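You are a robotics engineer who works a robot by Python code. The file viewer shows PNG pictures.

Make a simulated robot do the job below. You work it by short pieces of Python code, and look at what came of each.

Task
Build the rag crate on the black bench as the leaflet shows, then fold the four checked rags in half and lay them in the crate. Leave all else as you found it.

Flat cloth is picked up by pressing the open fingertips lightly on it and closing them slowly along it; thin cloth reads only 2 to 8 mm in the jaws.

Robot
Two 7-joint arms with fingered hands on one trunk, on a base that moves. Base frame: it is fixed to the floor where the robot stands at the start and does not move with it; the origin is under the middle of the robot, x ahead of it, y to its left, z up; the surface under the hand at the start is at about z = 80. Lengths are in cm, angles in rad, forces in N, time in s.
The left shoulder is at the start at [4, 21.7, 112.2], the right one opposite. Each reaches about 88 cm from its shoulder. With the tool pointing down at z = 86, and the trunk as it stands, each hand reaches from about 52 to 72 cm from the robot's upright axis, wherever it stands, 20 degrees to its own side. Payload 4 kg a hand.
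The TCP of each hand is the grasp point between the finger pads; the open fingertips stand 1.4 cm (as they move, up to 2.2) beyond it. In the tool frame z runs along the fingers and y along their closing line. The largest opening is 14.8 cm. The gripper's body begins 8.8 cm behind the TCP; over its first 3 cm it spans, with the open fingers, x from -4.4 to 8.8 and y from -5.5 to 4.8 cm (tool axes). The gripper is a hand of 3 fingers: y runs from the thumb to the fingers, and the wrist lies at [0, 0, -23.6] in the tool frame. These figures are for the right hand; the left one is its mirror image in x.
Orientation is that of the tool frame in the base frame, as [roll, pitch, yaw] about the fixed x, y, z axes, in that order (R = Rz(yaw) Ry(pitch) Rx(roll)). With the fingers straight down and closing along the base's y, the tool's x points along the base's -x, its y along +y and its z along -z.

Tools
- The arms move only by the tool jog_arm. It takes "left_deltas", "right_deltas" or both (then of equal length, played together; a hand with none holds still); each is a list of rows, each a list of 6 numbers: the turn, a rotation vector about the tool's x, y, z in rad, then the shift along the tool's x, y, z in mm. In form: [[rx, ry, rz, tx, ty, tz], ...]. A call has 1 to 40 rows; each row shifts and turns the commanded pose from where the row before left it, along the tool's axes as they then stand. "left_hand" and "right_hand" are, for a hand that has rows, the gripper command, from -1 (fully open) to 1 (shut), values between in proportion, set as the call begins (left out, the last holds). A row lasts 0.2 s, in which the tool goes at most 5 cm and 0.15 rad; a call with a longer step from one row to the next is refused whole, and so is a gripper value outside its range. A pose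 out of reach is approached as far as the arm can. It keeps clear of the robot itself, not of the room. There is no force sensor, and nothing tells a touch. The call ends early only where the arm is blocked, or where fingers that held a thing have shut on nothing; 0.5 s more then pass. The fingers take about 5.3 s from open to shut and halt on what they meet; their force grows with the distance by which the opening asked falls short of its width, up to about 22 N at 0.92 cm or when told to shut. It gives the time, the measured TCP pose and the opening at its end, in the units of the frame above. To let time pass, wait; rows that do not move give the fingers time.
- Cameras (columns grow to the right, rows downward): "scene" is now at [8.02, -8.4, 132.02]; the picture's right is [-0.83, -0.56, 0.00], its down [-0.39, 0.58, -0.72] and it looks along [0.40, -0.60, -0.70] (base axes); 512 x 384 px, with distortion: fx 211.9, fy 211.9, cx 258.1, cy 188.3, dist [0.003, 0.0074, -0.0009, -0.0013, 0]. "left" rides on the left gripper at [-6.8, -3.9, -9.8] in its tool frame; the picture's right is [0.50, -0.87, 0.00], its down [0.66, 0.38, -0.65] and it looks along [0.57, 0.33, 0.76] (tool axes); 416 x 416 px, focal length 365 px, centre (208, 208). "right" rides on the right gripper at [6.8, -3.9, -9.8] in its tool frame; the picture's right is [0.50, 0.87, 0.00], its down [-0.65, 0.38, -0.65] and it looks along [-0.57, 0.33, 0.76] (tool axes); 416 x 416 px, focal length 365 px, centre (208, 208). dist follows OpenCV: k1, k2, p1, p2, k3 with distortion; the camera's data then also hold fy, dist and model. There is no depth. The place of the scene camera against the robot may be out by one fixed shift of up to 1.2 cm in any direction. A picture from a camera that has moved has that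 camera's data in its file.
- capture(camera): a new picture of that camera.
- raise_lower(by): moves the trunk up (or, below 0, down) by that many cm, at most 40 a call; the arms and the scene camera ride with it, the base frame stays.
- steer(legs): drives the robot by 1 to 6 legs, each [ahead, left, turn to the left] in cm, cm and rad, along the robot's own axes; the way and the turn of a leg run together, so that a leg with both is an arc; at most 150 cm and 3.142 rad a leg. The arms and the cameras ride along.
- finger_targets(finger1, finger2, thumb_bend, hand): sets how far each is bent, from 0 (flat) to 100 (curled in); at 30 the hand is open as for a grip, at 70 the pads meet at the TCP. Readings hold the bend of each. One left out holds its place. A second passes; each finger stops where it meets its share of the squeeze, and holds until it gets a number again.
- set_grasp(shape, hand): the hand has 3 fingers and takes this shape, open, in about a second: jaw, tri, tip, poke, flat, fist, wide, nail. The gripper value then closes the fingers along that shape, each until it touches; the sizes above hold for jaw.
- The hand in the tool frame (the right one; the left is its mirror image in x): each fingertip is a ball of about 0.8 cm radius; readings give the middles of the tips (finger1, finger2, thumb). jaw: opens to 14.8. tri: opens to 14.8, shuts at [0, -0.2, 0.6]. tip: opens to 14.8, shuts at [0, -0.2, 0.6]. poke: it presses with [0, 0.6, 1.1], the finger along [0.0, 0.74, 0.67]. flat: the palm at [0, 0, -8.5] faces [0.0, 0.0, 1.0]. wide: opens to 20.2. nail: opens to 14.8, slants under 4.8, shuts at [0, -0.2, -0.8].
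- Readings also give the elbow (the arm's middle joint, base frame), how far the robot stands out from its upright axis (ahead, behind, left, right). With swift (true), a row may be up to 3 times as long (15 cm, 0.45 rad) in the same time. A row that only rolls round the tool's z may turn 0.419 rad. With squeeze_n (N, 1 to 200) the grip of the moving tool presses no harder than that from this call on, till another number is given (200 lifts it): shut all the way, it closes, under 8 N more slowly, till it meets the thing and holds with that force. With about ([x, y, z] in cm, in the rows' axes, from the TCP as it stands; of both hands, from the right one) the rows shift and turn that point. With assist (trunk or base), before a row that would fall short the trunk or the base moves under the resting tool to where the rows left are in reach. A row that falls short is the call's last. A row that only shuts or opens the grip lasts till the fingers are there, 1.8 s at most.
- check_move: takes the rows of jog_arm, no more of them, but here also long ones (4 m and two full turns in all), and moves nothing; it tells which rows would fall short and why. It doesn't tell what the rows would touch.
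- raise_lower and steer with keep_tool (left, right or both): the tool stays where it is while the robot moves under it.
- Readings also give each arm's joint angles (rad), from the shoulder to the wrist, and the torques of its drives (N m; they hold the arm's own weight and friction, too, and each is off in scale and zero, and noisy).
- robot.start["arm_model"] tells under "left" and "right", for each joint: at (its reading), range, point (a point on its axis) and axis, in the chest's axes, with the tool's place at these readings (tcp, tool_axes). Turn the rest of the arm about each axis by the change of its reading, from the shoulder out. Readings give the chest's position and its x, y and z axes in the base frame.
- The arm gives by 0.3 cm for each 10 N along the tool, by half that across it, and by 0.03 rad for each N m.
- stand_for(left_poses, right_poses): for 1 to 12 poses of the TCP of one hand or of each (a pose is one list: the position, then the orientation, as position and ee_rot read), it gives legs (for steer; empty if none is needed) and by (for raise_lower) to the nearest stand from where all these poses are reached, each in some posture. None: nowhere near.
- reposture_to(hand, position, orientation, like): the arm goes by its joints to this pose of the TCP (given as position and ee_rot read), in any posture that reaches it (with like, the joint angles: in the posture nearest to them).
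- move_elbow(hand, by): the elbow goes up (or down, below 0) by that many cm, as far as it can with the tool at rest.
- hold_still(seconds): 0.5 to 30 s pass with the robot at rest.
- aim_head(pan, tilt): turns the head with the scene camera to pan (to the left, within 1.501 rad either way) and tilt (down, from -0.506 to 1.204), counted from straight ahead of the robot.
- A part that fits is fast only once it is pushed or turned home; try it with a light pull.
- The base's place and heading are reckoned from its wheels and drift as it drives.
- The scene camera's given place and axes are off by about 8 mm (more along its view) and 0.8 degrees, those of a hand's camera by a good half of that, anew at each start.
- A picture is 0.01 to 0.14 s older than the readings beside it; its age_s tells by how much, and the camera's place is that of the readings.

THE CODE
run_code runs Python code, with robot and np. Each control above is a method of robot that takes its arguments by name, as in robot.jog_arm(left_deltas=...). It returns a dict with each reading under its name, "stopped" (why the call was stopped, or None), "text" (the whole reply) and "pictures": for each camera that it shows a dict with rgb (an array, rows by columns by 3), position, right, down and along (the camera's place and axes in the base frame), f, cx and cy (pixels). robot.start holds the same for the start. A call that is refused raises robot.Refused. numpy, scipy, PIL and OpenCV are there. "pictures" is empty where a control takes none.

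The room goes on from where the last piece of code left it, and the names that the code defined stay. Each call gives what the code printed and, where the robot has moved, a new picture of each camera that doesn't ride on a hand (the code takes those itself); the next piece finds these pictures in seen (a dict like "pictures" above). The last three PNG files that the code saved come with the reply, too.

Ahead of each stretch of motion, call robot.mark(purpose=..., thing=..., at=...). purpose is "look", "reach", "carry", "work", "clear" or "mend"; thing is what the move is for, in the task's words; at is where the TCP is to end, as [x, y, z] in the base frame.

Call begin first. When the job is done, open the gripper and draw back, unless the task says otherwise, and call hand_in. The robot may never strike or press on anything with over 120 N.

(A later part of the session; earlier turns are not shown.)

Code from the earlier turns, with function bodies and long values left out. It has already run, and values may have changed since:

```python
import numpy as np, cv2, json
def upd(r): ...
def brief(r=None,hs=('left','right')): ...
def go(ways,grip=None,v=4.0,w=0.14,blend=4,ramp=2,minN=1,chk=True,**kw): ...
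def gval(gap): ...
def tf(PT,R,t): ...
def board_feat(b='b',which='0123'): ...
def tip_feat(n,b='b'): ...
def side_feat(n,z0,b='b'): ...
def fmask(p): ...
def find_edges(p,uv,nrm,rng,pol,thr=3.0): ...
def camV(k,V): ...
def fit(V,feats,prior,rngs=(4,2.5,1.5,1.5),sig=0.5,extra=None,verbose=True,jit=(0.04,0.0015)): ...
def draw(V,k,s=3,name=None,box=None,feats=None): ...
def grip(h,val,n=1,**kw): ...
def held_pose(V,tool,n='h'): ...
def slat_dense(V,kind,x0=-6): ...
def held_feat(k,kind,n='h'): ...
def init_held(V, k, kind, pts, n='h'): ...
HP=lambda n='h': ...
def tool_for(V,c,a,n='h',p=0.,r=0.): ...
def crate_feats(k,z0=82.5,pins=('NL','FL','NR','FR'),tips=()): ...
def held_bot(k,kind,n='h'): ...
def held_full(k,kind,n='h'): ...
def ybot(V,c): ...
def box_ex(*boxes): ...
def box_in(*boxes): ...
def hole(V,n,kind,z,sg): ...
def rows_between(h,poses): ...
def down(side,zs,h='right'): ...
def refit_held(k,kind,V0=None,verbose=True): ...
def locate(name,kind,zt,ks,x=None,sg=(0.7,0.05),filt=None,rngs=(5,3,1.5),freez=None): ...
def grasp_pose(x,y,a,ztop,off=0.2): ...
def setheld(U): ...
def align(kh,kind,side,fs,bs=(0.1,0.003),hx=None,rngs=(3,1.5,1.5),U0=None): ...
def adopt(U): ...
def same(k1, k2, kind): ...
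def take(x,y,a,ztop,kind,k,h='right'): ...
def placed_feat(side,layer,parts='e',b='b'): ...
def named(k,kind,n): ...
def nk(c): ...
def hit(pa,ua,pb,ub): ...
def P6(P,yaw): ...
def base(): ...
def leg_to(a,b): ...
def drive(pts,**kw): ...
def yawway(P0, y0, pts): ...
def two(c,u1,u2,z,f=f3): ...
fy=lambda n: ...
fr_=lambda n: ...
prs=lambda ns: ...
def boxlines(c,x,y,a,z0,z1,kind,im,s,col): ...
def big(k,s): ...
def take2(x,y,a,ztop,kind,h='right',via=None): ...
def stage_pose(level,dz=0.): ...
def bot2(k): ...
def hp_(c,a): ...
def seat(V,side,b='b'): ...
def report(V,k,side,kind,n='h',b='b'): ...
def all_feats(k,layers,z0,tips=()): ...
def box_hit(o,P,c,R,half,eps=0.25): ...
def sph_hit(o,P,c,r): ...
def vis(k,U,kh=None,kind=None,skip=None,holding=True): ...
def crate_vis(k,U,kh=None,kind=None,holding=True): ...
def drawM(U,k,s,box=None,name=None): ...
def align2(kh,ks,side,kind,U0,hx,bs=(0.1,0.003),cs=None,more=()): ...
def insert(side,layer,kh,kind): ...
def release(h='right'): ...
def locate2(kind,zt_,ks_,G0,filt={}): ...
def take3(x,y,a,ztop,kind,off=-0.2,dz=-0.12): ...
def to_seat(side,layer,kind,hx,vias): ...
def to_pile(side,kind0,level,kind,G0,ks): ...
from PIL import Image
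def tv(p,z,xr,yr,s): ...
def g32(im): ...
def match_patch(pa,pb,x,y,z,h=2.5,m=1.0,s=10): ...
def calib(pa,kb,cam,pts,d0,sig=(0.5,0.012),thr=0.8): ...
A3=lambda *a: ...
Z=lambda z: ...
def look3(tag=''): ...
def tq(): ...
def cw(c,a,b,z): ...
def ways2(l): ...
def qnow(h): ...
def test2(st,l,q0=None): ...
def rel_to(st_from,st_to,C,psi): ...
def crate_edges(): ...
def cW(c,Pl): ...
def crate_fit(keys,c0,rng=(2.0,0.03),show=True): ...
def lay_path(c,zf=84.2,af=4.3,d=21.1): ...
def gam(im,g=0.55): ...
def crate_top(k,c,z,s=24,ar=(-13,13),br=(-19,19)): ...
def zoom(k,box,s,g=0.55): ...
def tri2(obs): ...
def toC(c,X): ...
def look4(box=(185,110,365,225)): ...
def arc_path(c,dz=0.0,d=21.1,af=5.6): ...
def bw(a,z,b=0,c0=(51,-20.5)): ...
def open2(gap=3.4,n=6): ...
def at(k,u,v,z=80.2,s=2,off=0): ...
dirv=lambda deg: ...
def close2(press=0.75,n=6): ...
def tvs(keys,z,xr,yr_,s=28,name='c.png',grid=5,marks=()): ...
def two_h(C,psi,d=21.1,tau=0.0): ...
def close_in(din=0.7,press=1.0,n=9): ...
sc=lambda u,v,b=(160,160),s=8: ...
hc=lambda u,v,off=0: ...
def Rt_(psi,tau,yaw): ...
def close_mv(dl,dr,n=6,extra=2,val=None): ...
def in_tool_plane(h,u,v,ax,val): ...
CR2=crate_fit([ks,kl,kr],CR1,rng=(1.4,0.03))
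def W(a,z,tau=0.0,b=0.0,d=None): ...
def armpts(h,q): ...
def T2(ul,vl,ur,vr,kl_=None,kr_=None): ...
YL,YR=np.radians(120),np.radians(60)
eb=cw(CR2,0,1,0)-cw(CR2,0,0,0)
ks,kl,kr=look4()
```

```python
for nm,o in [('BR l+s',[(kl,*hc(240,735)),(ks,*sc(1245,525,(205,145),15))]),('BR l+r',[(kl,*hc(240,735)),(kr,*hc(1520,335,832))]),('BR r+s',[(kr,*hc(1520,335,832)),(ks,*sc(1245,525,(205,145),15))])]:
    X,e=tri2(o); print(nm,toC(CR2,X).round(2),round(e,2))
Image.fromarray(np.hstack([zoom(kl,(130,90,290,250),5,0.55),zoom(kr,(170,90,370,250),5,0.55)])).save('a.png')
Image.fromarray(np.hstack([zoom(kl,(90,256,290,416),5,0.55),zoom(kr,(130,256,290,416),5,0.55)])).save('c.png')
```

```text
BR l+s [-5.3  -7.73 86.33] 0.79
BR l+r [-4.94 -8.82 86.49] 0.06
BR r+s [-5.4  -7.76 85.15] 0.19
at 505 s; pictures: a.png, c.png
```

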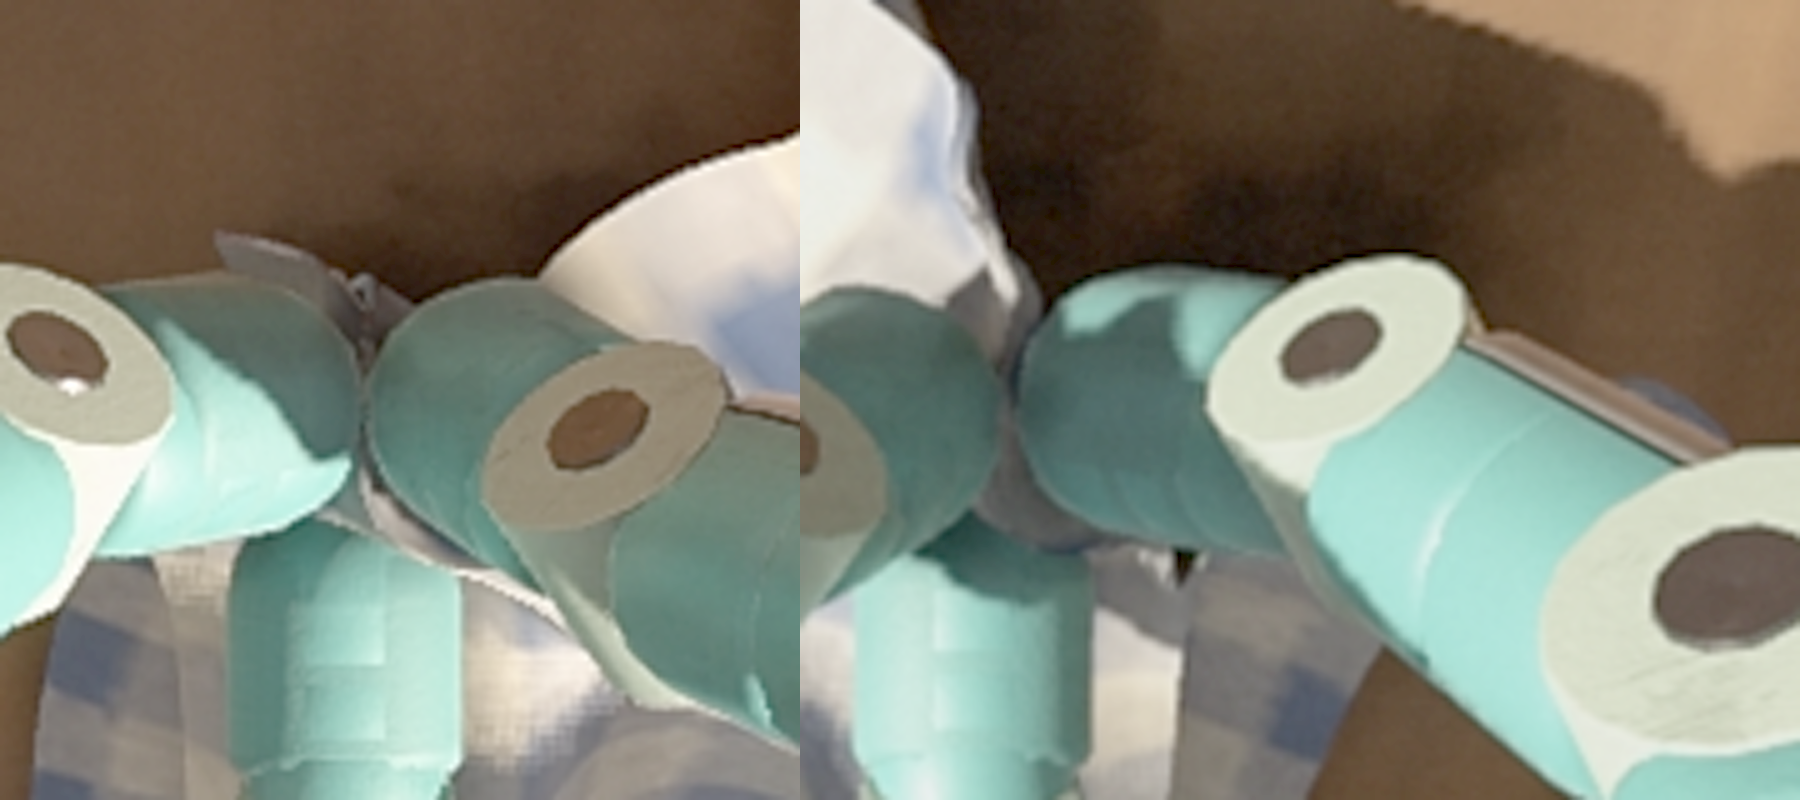

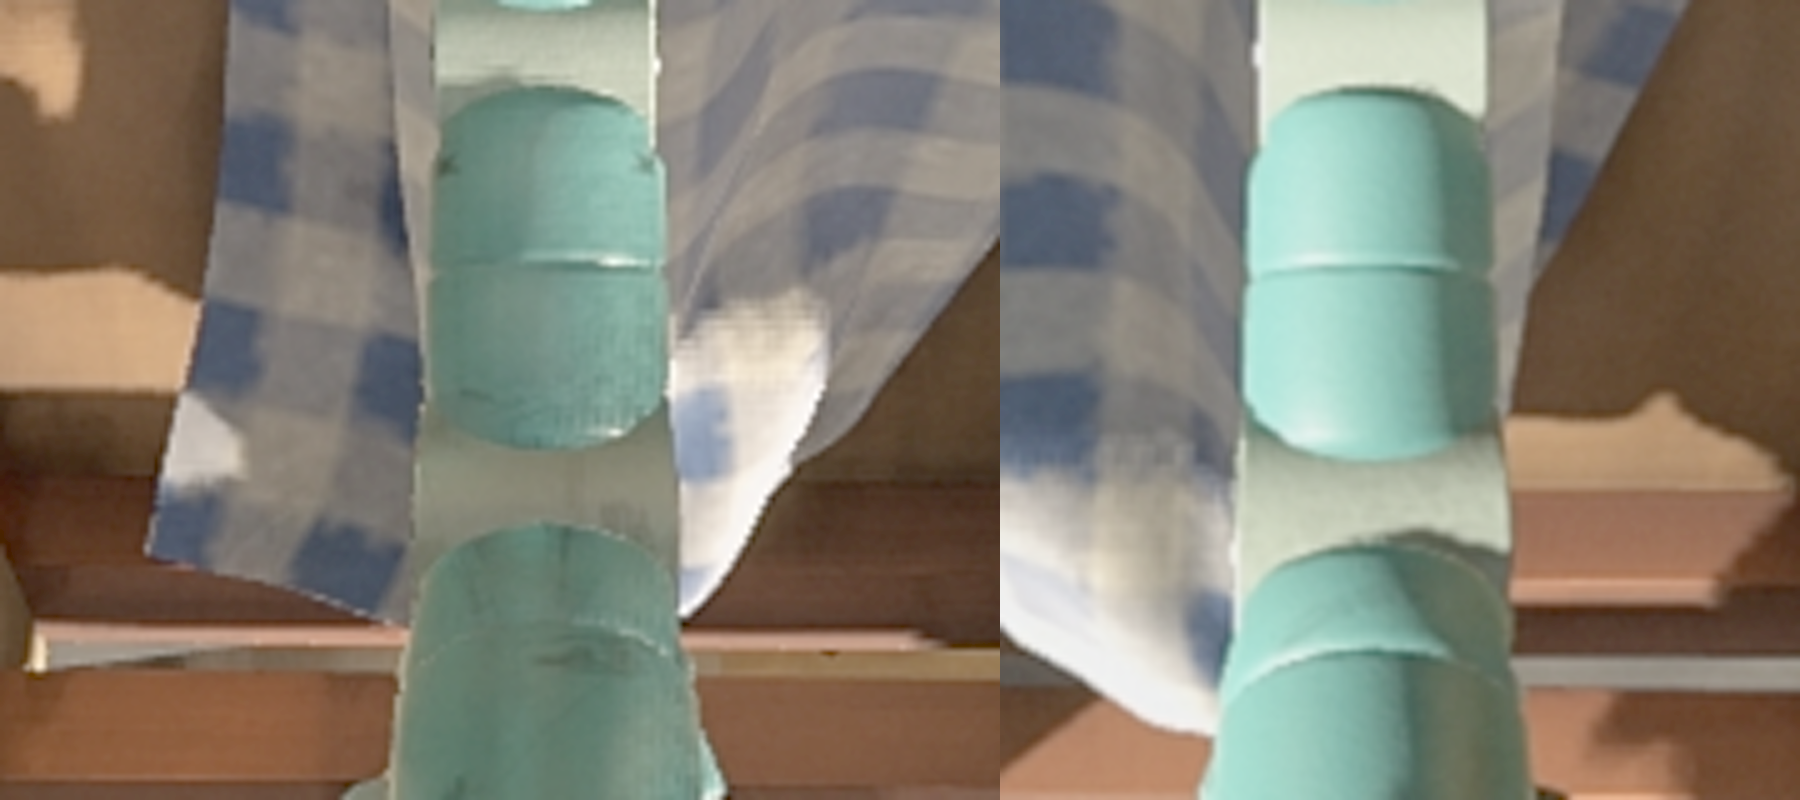

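```python
robot.mark(purpose='mend',thing='blue checked rag',at=list(map(float,cw(CR2,1.0,0,96.5))))
r=go(ways2([W(1.0,96.5,0,0.15)]),v=1.8)
brief()
ks,kl,kr=look4((200,125,320,200))
```

```text
t 507.1 stopped None base [6.4, -39.7, -0.345] chest [6.7, -39.92, 112.29] out [61.0, 28.0, 34.0, 45.0]
  left [ 57.23 -55.21  96.55] yaw 1.856 z-axis [ 0.006  0.002 -1.   ] gap 0.42 bend [69.0, 69.0, 69.0] 
    tips [[-0.78, 0.55, 0.64], [0.92, 0.68, 0.48], [0.01, -0.91, 0.58]] q [1.765, 0.234, -1.616, 1.428, -2.03, 1.948, 1.187] elbow [52.6, -27.3, 119.2]
  right [ 52.77 -73.75  96.54] yaw 0.803 z-axis [-0.001  0.001 -1.   ] gap 0.1 bend [68.0, 69.0, 70.0] 
    tips [[0.9, 0.59, 0.64], [-0.92, 0.49, 0.63], [-0.03, -0.82, 0.65]] q [1.641, 0.522, -1.421, 1.489, 2.388, -2.194, -0.969] elbow [28.5, -87.2, 115.1]
s239 l240 r241
at 507 s; pictures: scene, a.png, b.png
```

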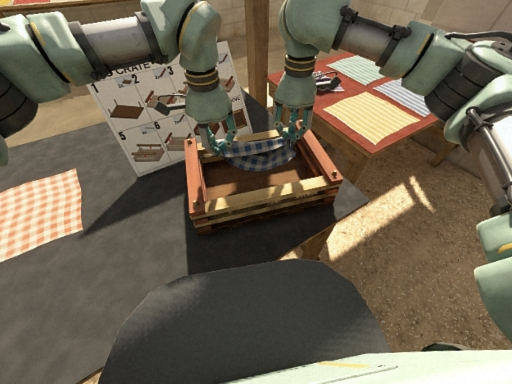

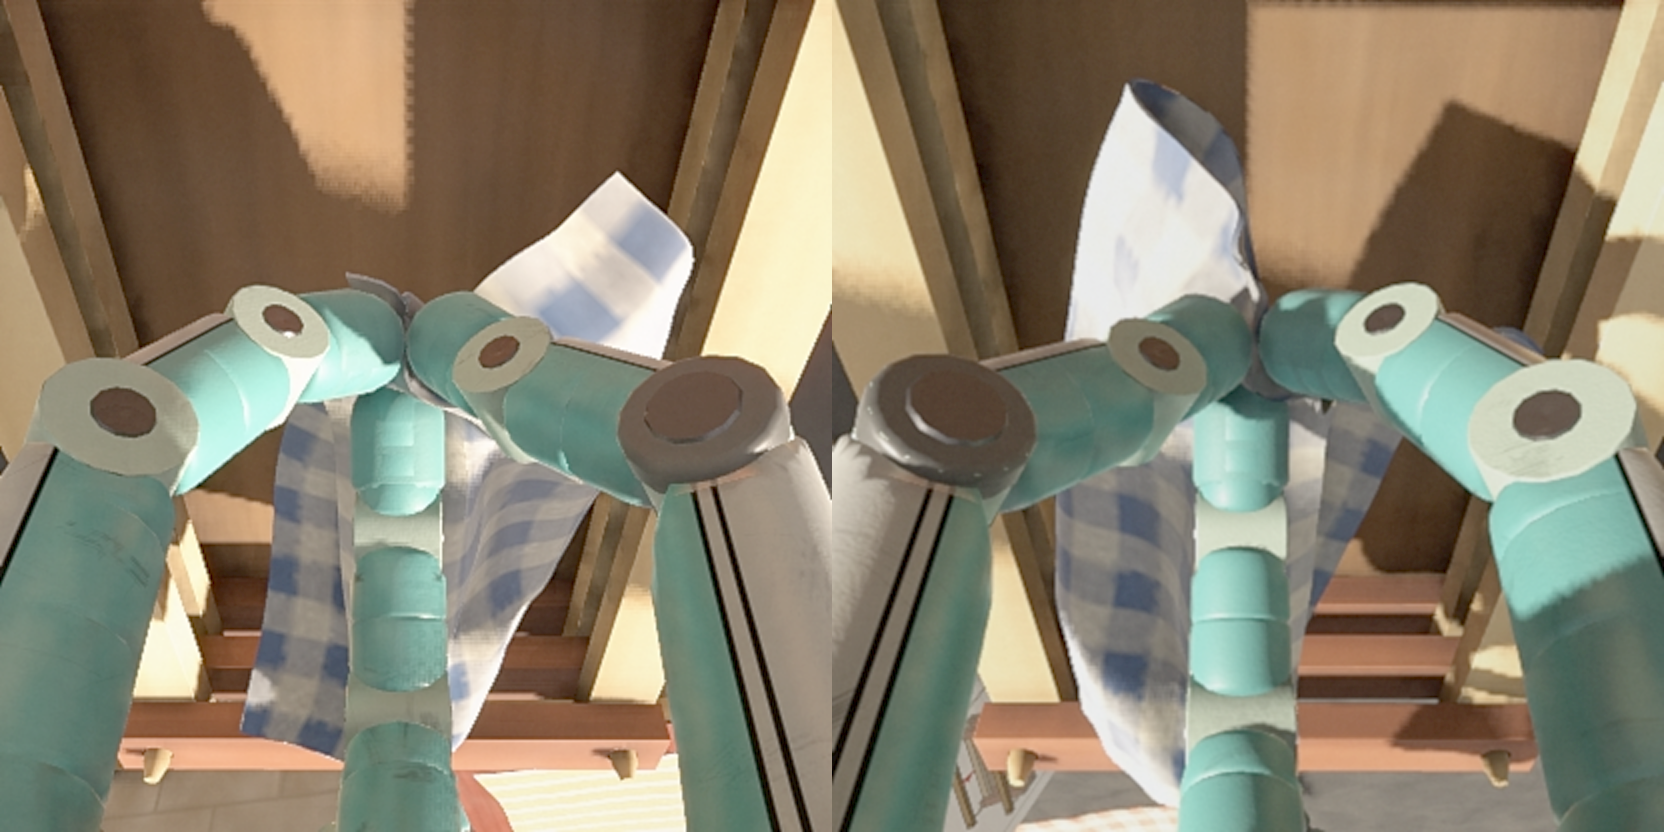

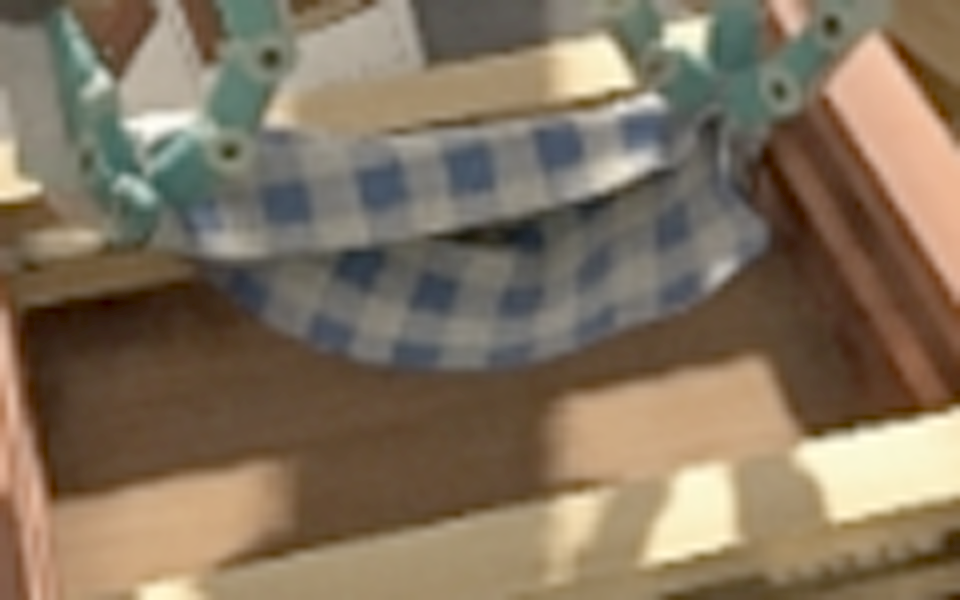

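```python
robot.mark(purpose='mend',thing='blue checked rag',at=list(map(float,cw(CR2,-1.5,0,87.5))))
r=go(ways2([W(0,91,0,0.15),W(-1.5,87.5,0,0.15)]),v=1.8)
r=upd(robot.jog_arm(right_deltas=[[0]*6]*5,right_hand=gval(3.4)))
brief()
ks,kl,kr=look4((200,125,320,200))
```

```text
t 511.3 stopped None base [6.4, -39.7, -0.345] chest [6.69, -39.91, 112.1] out [60.0, 28.0, 34.0, 46.0]
  left [ 54.73 -54.64  87.47] yaw 1.856 z-axis [-0.    -0.005 -1.   ] gap 0.42 bend [69.0, 69.0, 69.0] 
    tips [[-0.78, 0.55, 0.64], [0.92, 0.68, 0.48], [0.01, -0.91, 0.58]] q [1.581, 0.267, -1.614, 1.574, -2.147, 1.845, 1.351] elbow [53.4, -26.4, 112.5]
  right [ 50.34 -73.18  87.52] yaw 0.814 z-axis [ 0.004 -0.001 -1.   ] gap 3.43 bend [61.0, 61.0, 61.0] 
    tips [[2.17, 1.31, 0.53], [-2.13, 1.29, 0.6], [-0.02, -2.49, 0.54]] q [1.433, 0.579, -1.379, 1.651, 2.166, -2.087, -0.965] elbow [26.9, -88.6, 108.3]
s242 l243 r244
at 511 s; pictures: scene, a.png, b.png
```

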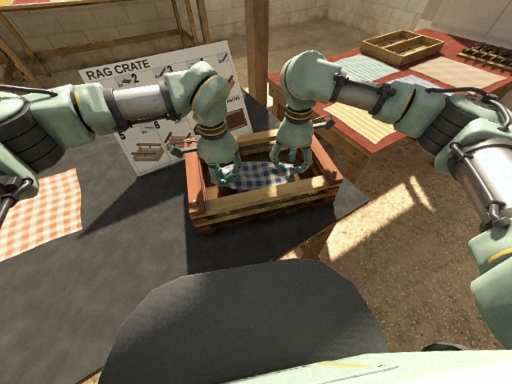

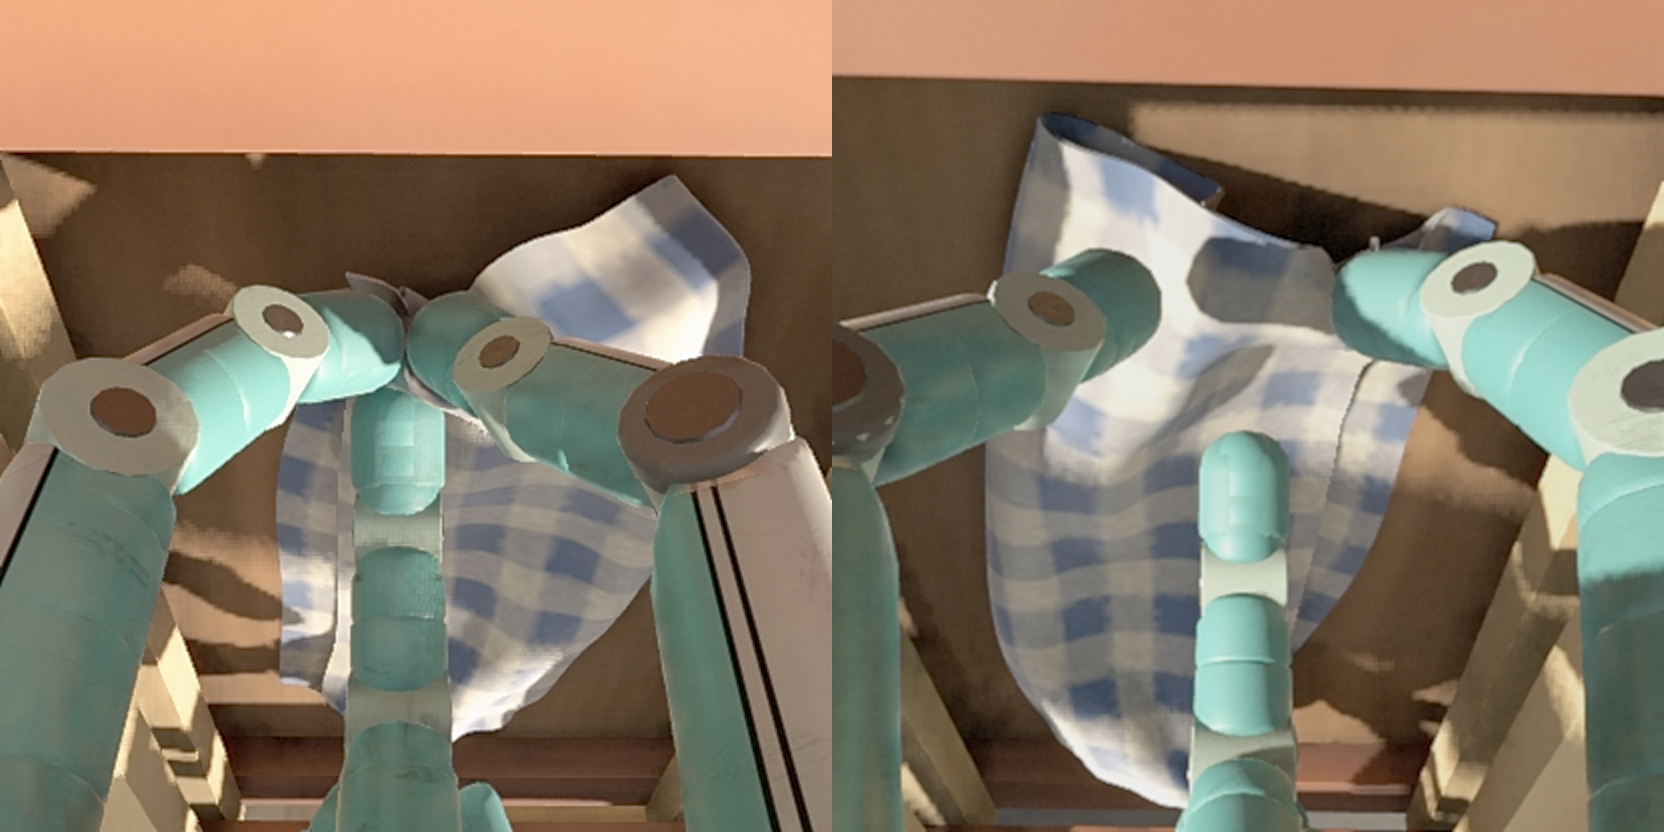

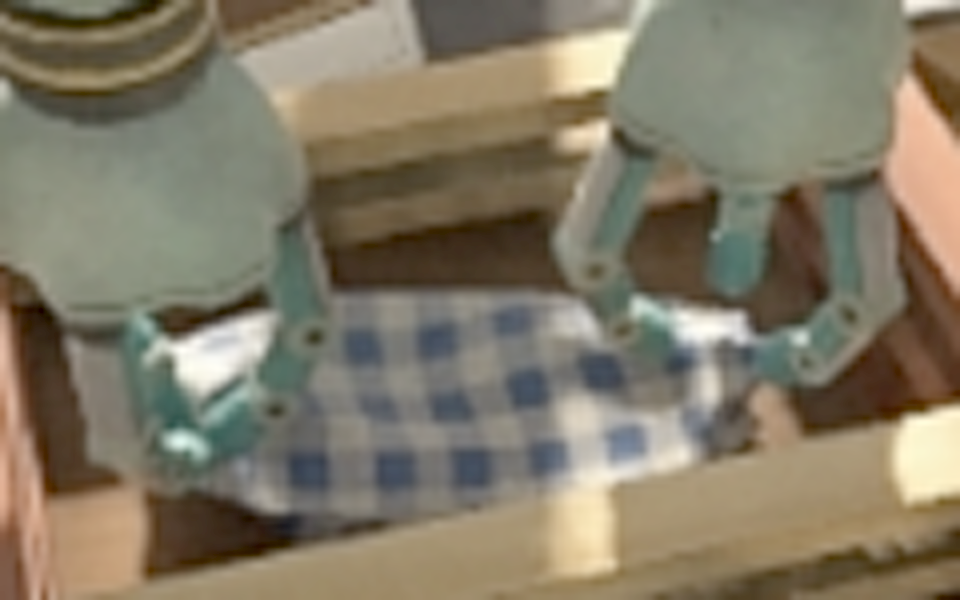

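```python
Image.fromarray(np.hstack([crate_top(k,CR2,82.6,s=22) for k in (kl,kr)])).save('c.png')
Image.fromarray(np.hstack([zoom(kl,(110,260,270,390),6,0.6),zoom(kr,(170,70,350,200),6,0.6)])).save('a.png')
Image.fromarray(crate_top(ks,CR2,82.6,s=26)).save('b.png')
for nm,o in [('BR',[(kl,*hc(281,683)),(kr,*hc(1497,222,832))])]:
    X,e=tri2(o); print(nm,toC(CR2,X).round(2),round(e,2))
```

```text
BR [ -6.83 -10.08  82.24] 0.28
at 511 s; pictures: c.png, b.png
```

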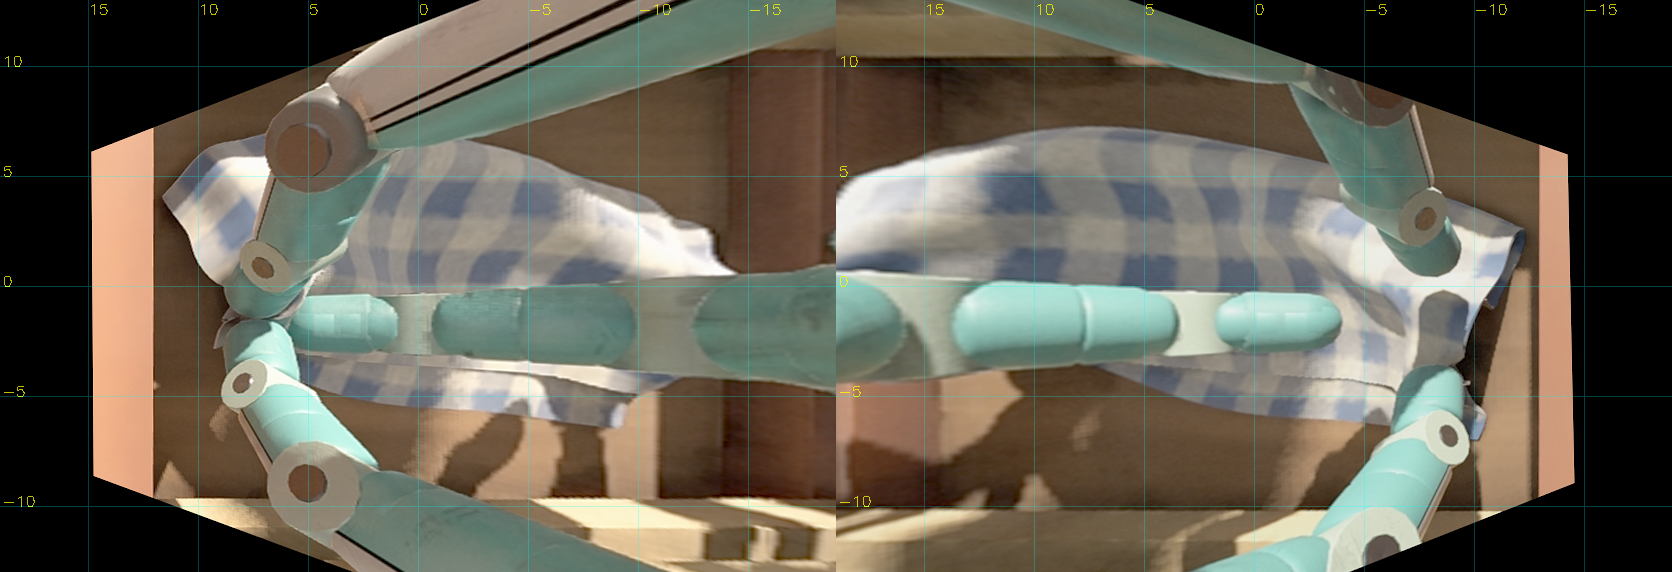

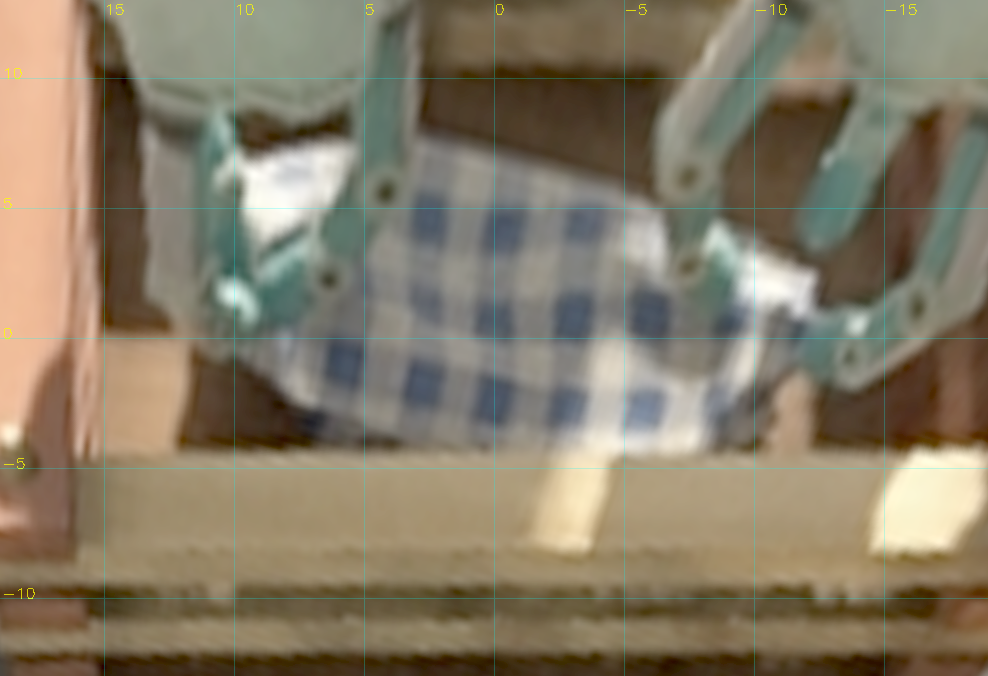

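```python
def H(h,a,b,z,yaw=None,tau=0.0): return (cw(CR2,a,b,z),Rt_(CR2[2],tau,(YL if h=='left' else YR) if yaw is None else np.radians(yaw)))
robot.mark(purpose='mend',thing='blue checked rag',at=list(map(float,cw(CR2,-3.3,11.5,84.0))))
r=go({'left':[H('left',-2.5,10.8,85.8),H('left',-3.3,11.5,84.05)],'right':[H('right',-2.5,-9.6,93)]},v=1.3)
brief()
ks,kl,kr=look4((200,125,320,200))
Image.fromarray(np.hstack([crate_top(k,CR2,82.6,s=22) for k in (ks,kr)])).save('c.png')
```

```text
t 513.1 stopped None base [6.4, -39.7, -0.345] chest [6.67, -39.9, 112.1] out [58.0, 28.0, 36.0, 47.0]
  left [ 53.54 -52.47  84.13] yaw 1.856 z-axis [-0.009 -0.    -1.   ] gap 0.42 bend [69.0, 69.0, 69.0] 
    tips [[-0.78, 0.55, 0.64], [0.92, 0.68, 0.48], [0.01, -0.91, 0.58]] q [1.52, 0.321, -1.632, 1.665, -2.187, 1.806, 1.41] elbow [53.6, -24.4, 110.2]
  right [ 49.28 -73.27  92.97] yaw 0.814 z-axis [ 0.004 -0.001 -1.   ] gap 3.43 bend [61.0, 61.0, 61.0] 
    tips [[2.21, 1.19, 0.7], [-2.2, 1.2, 0.55], [-0.02, -2.49, 0.54]] q [1.567, 0.604, -1.414, 1.688, 2.314, -2.135, -0.906] elbow [26.4, -89.3, 112.5]
s245 l246 r247
at 513 s; pictures: scene, a.png, b.png, c.png
```

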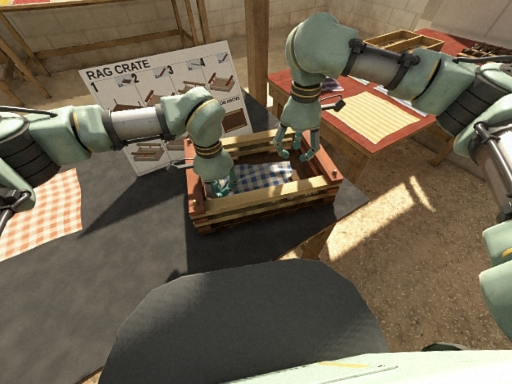

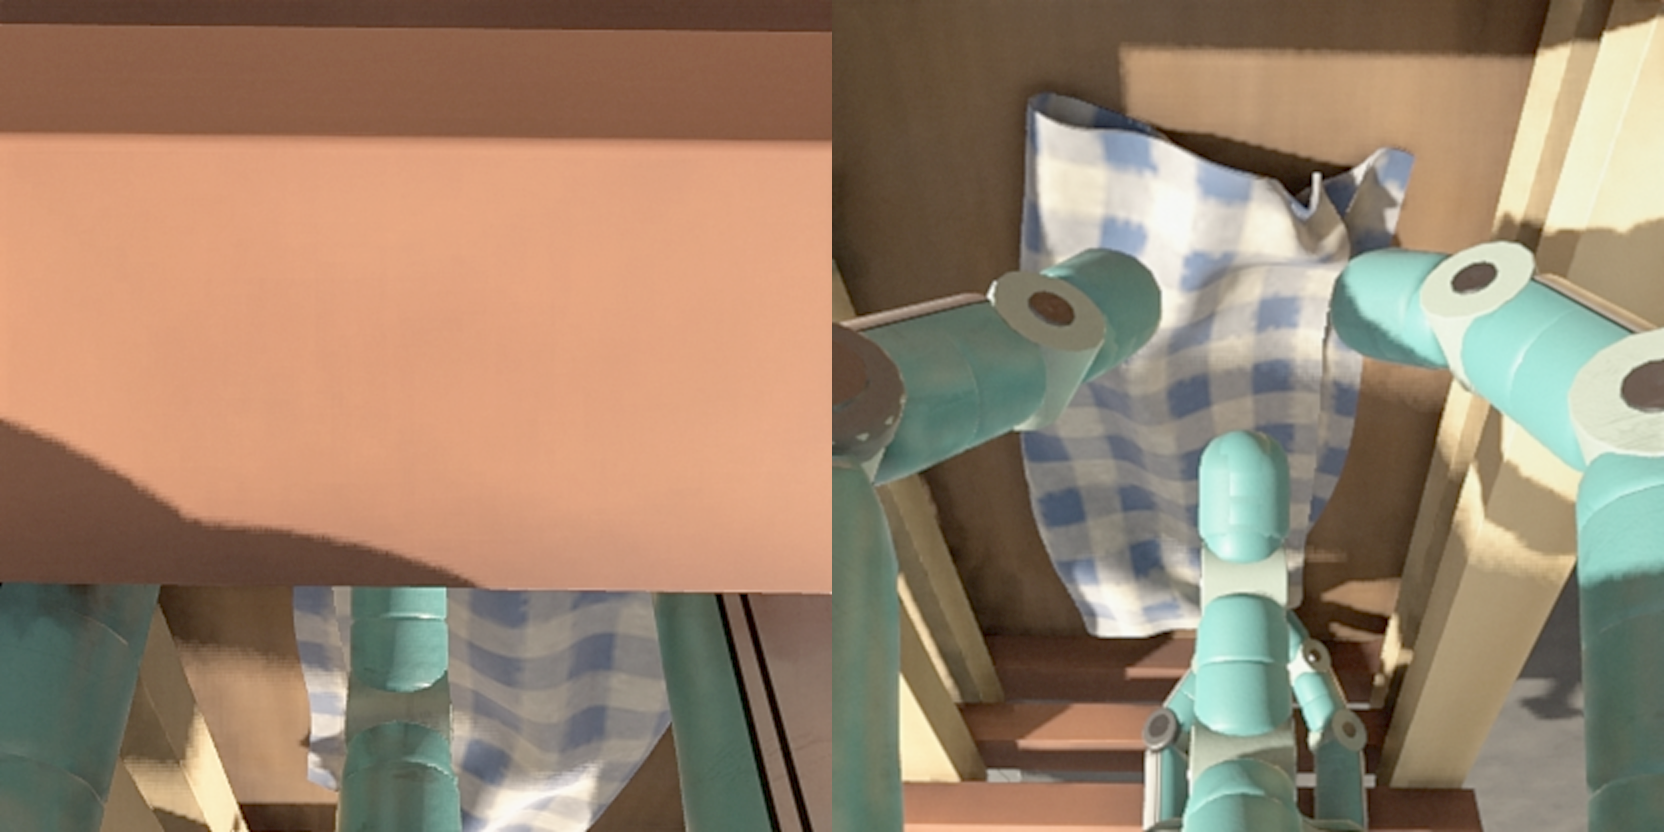

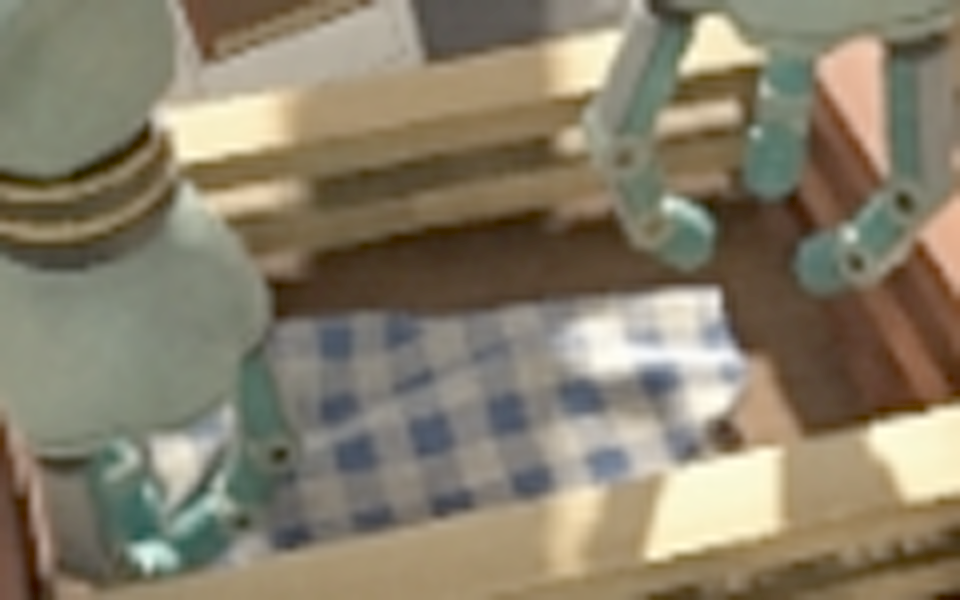

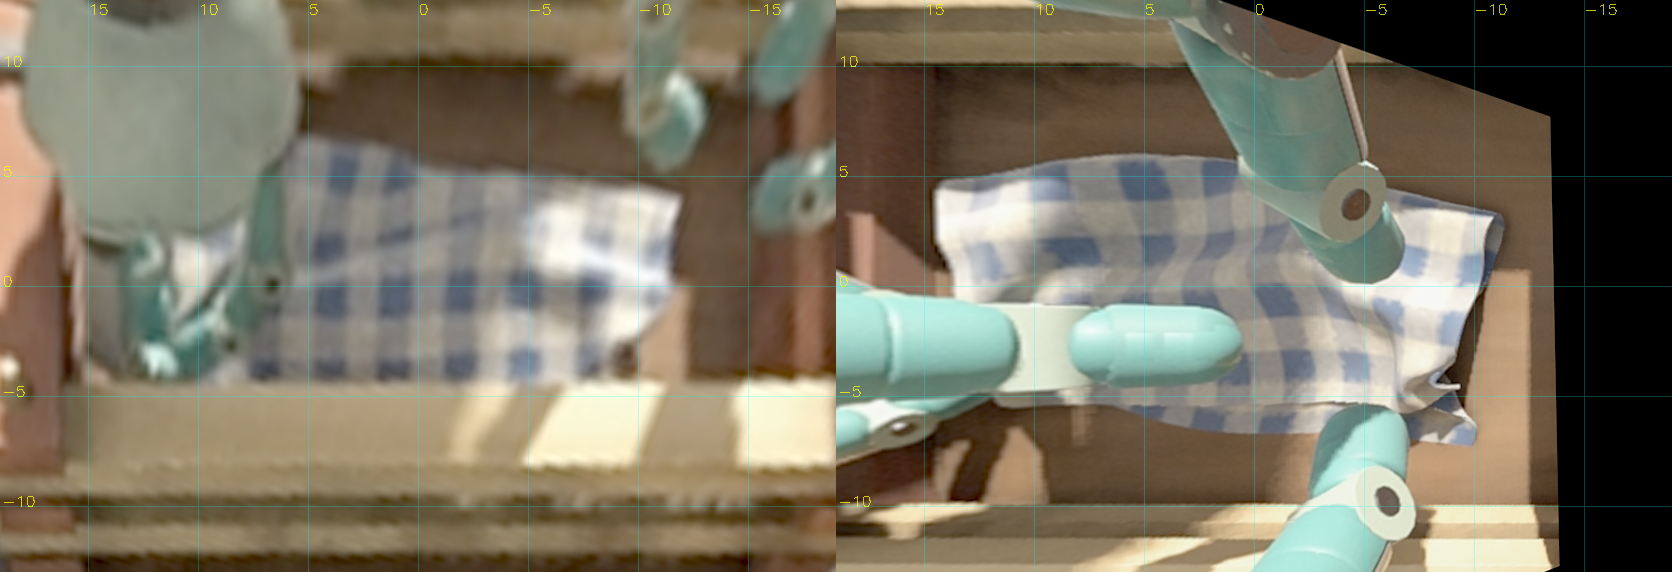

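```python
robot.mark(purpose='clear',thing='blue checked rag',at=list(map(float,cw(CR2,-2.5,10.5,96))))
r=upd(robot.jog_arm(left_deltas=[[0]*6]*4,left_hand=gval(3.0)))
r=go({'left':[H('left',-3.3,11.4,88),H('left',-2.5,10.5,96)],'right':[H('right',-2.5,-9.6,96)]},v=2.4)
brief()
ks,kl,kr=look4((200,125,320,200))
Image.fromarray(np.hstack([crate_top(k,CR2,82.6,s=22) for k in (kl,kr)])).save('c.png')
```

```text
t 516.6 stopped None base [6.4, -39.7, -0.343] chest [6.67, -39.92, 112.1] out [58.0, 28.0, 35.0, 47.0]
  left [ 54.   -53.7   95.98] yaw 1.856 z-axis [ 0.     0.005 -1.   ] gap 3.15 bend [62.0, 62.0, 61.0] 
    tips [[-2.04, 1.13, 0.62], [2.04, 1.1, 0.45], [0.05, -2.41, 0.67]] q [1.745, 0.283, -1.58, 1.599, -2.051, 1.965, 1.302] elbow [53.0, -25.6, 118.4]
  right [ 49.3  -73.15  96.03] yaw 0.805 z-axis [-0.004  0.004 -1.   ] gap 3.43 bend [61.0, 61.0, 61.0] 
    tips [[2.21, 1.19, 0.7], [-2.2, 1.2, 0.55], [-0.02, -2.49, 0.54]] q [1.646, 0.593, -1.436, 1.66, 2.405, -2.164, -0.887] elbow [26.6, -89.0, 115.0]
s248 l249 r250
at 517 s; pictures: scene, a.png, b.png, c.png
```

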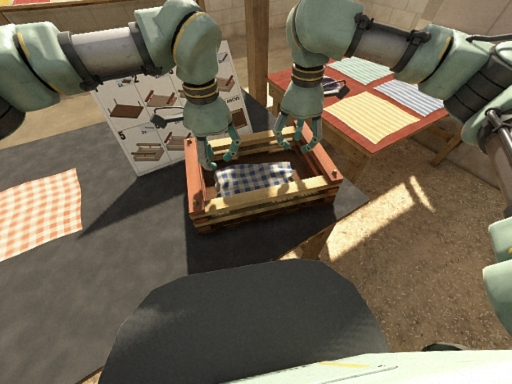

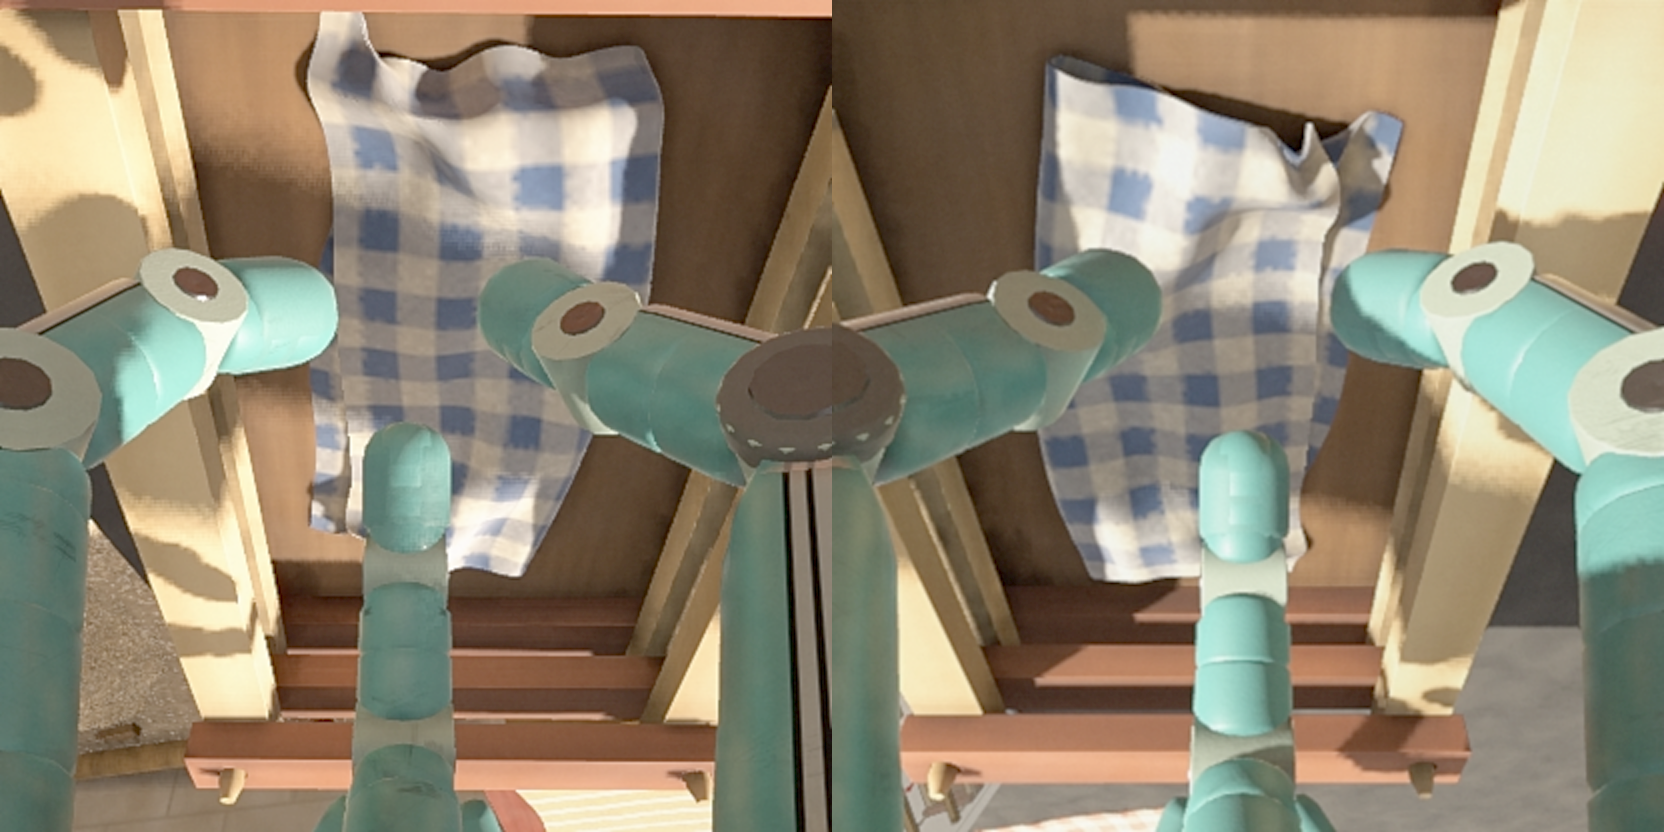

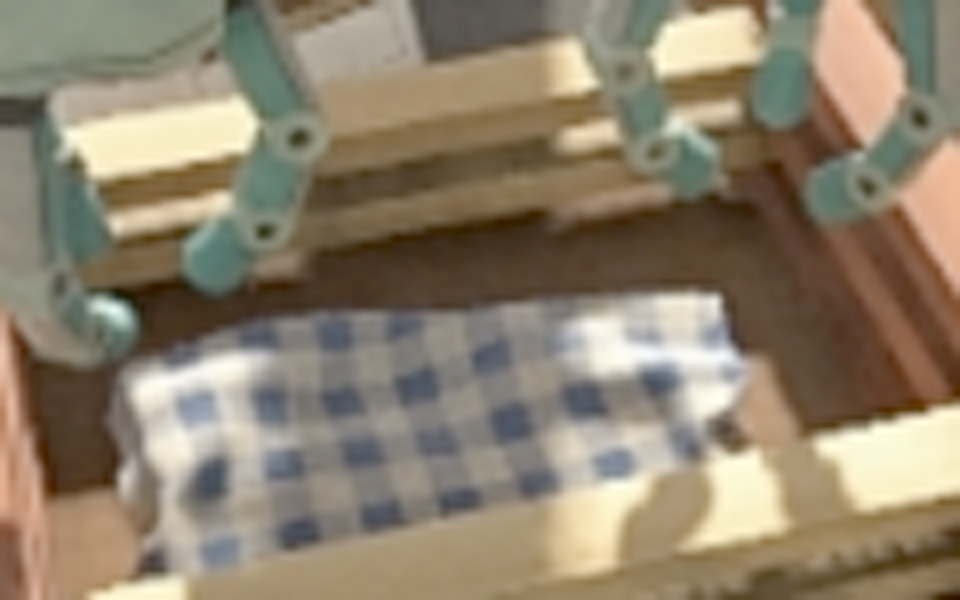

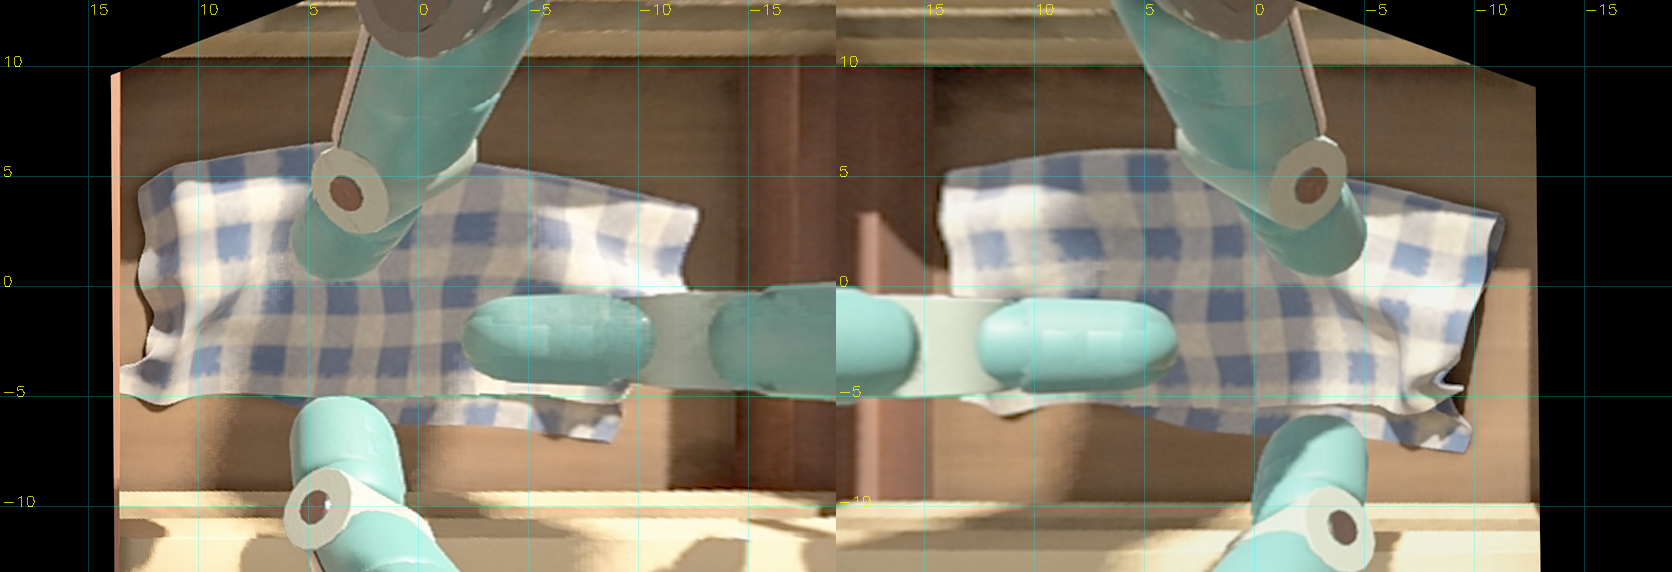

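```python
robot.mark(purpose='mend',thing='blue checked rag',at=list(map(float,cw(CR2,-0.5,1,83.6))))
r=go({'left':[H('left',0,8.3,88),H('left',0,8.3,83.6)],'right':[H('right',-1.2,-5.9,88),H('right',-1.2,-5.9,83.6)]},grip={'left':gval(5.5),'right':gval(5.5)},v=2.2,blend=2)
brief()
r=close_mv(1.9*eb,-1.9*eb,n=5,extra=1,val=gval(8.4))
brief()
robot.mark(purpose='clear',thing='blue checked rag',at=list(map(float,cw(CR2,-2,0,98))))
r=go({'left':[H('left',0,10.2,89),H('left',-2,10.2,98)],'right':[H('right',-1.2,-7.8,89),H('right',-2,-9.6,98)]},v=3.0,blend=3)
ks,kl,kr=look4((200,125,320,200))
Image.fromarray(np.hstack([crate_top(k,CR2,82.6,s=22) for k in (kl,kr)])).save('c.png')
```

```text
t 518.7 stopped None base [6.4, -39.7, -0.345] chest [6.63, -39.88, 112.2] out [60.0, 28.0, 33.0, 44.0]
  left [ 56.   -56.33  83.78] yaw 1.857 z-axis [ 0.008  0.002 -1.   ] gap 5.56 bend [55.0, 55.0, 55.0] 
    tips [[-3.03, 1.72, 0.6], [3.12, 1.78, 0.49], [0.01, -3.46, 0.56]] q [1.527, 0.208, -1.656, 1.454, -2.166, 1.777, 1.328] elbow [53.0, -28.5, 110.5]
  right [ 51.45 -69.84  83.79] yaw 0.805 z-axis [-0.  0. -1.] gap 5.42 bend [55.0, 55.0, 55.0] 
    tips [[3.05, 1.75, 0.57], [-3.0, 1.8, 0.61], [0.0, -3.45, 0.62]] q [1.361, 0.496, -1.389, 1.613, 2.065, -2.033, -0.946] elbow [28.7, -86.4, 105.8]
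t 520.5 stopped None base [6.4, -39.7, -0.345] chest [6.67, -39.9, 112.19] out [60.0, 28.0, 35.0, 45.0]
  left [ 56.42 -54.47  83.64] yaw 1.857 z-axis [ 0.005 -0.004 -1.   ] gap 5.21 bend [58.0, 61.0, 55.0] 
    tips [[-2.64, 1.5, 0.35], [2.22, 1.29, 0.43], [0.07, -3.47, 0.47]] q [1.525, 0.264, -1.655, 1.508, -2.166, 1.768, 1.33] elbow [53.3, -26.4, 110.4]
  right [ 51.02 -71.67  83.62] yaw 0.805 z-axis [-0.  0. -1.] gap 6.4 bend [51.0, 54.0, 53.0] 
    tips [[3.75, 2.04, 0.65], [-3.21, 1.85, 0.45], [0.01, -3.63, 0.54]] q [1.353, 0.534, -1.379, 1.618, 2.061, -2.033, -0.983] elbow [27.7, -87.4, 105.7]
s251 l252 r253
at 522 s; pictures: scene, a.png, b.png, c.png
```

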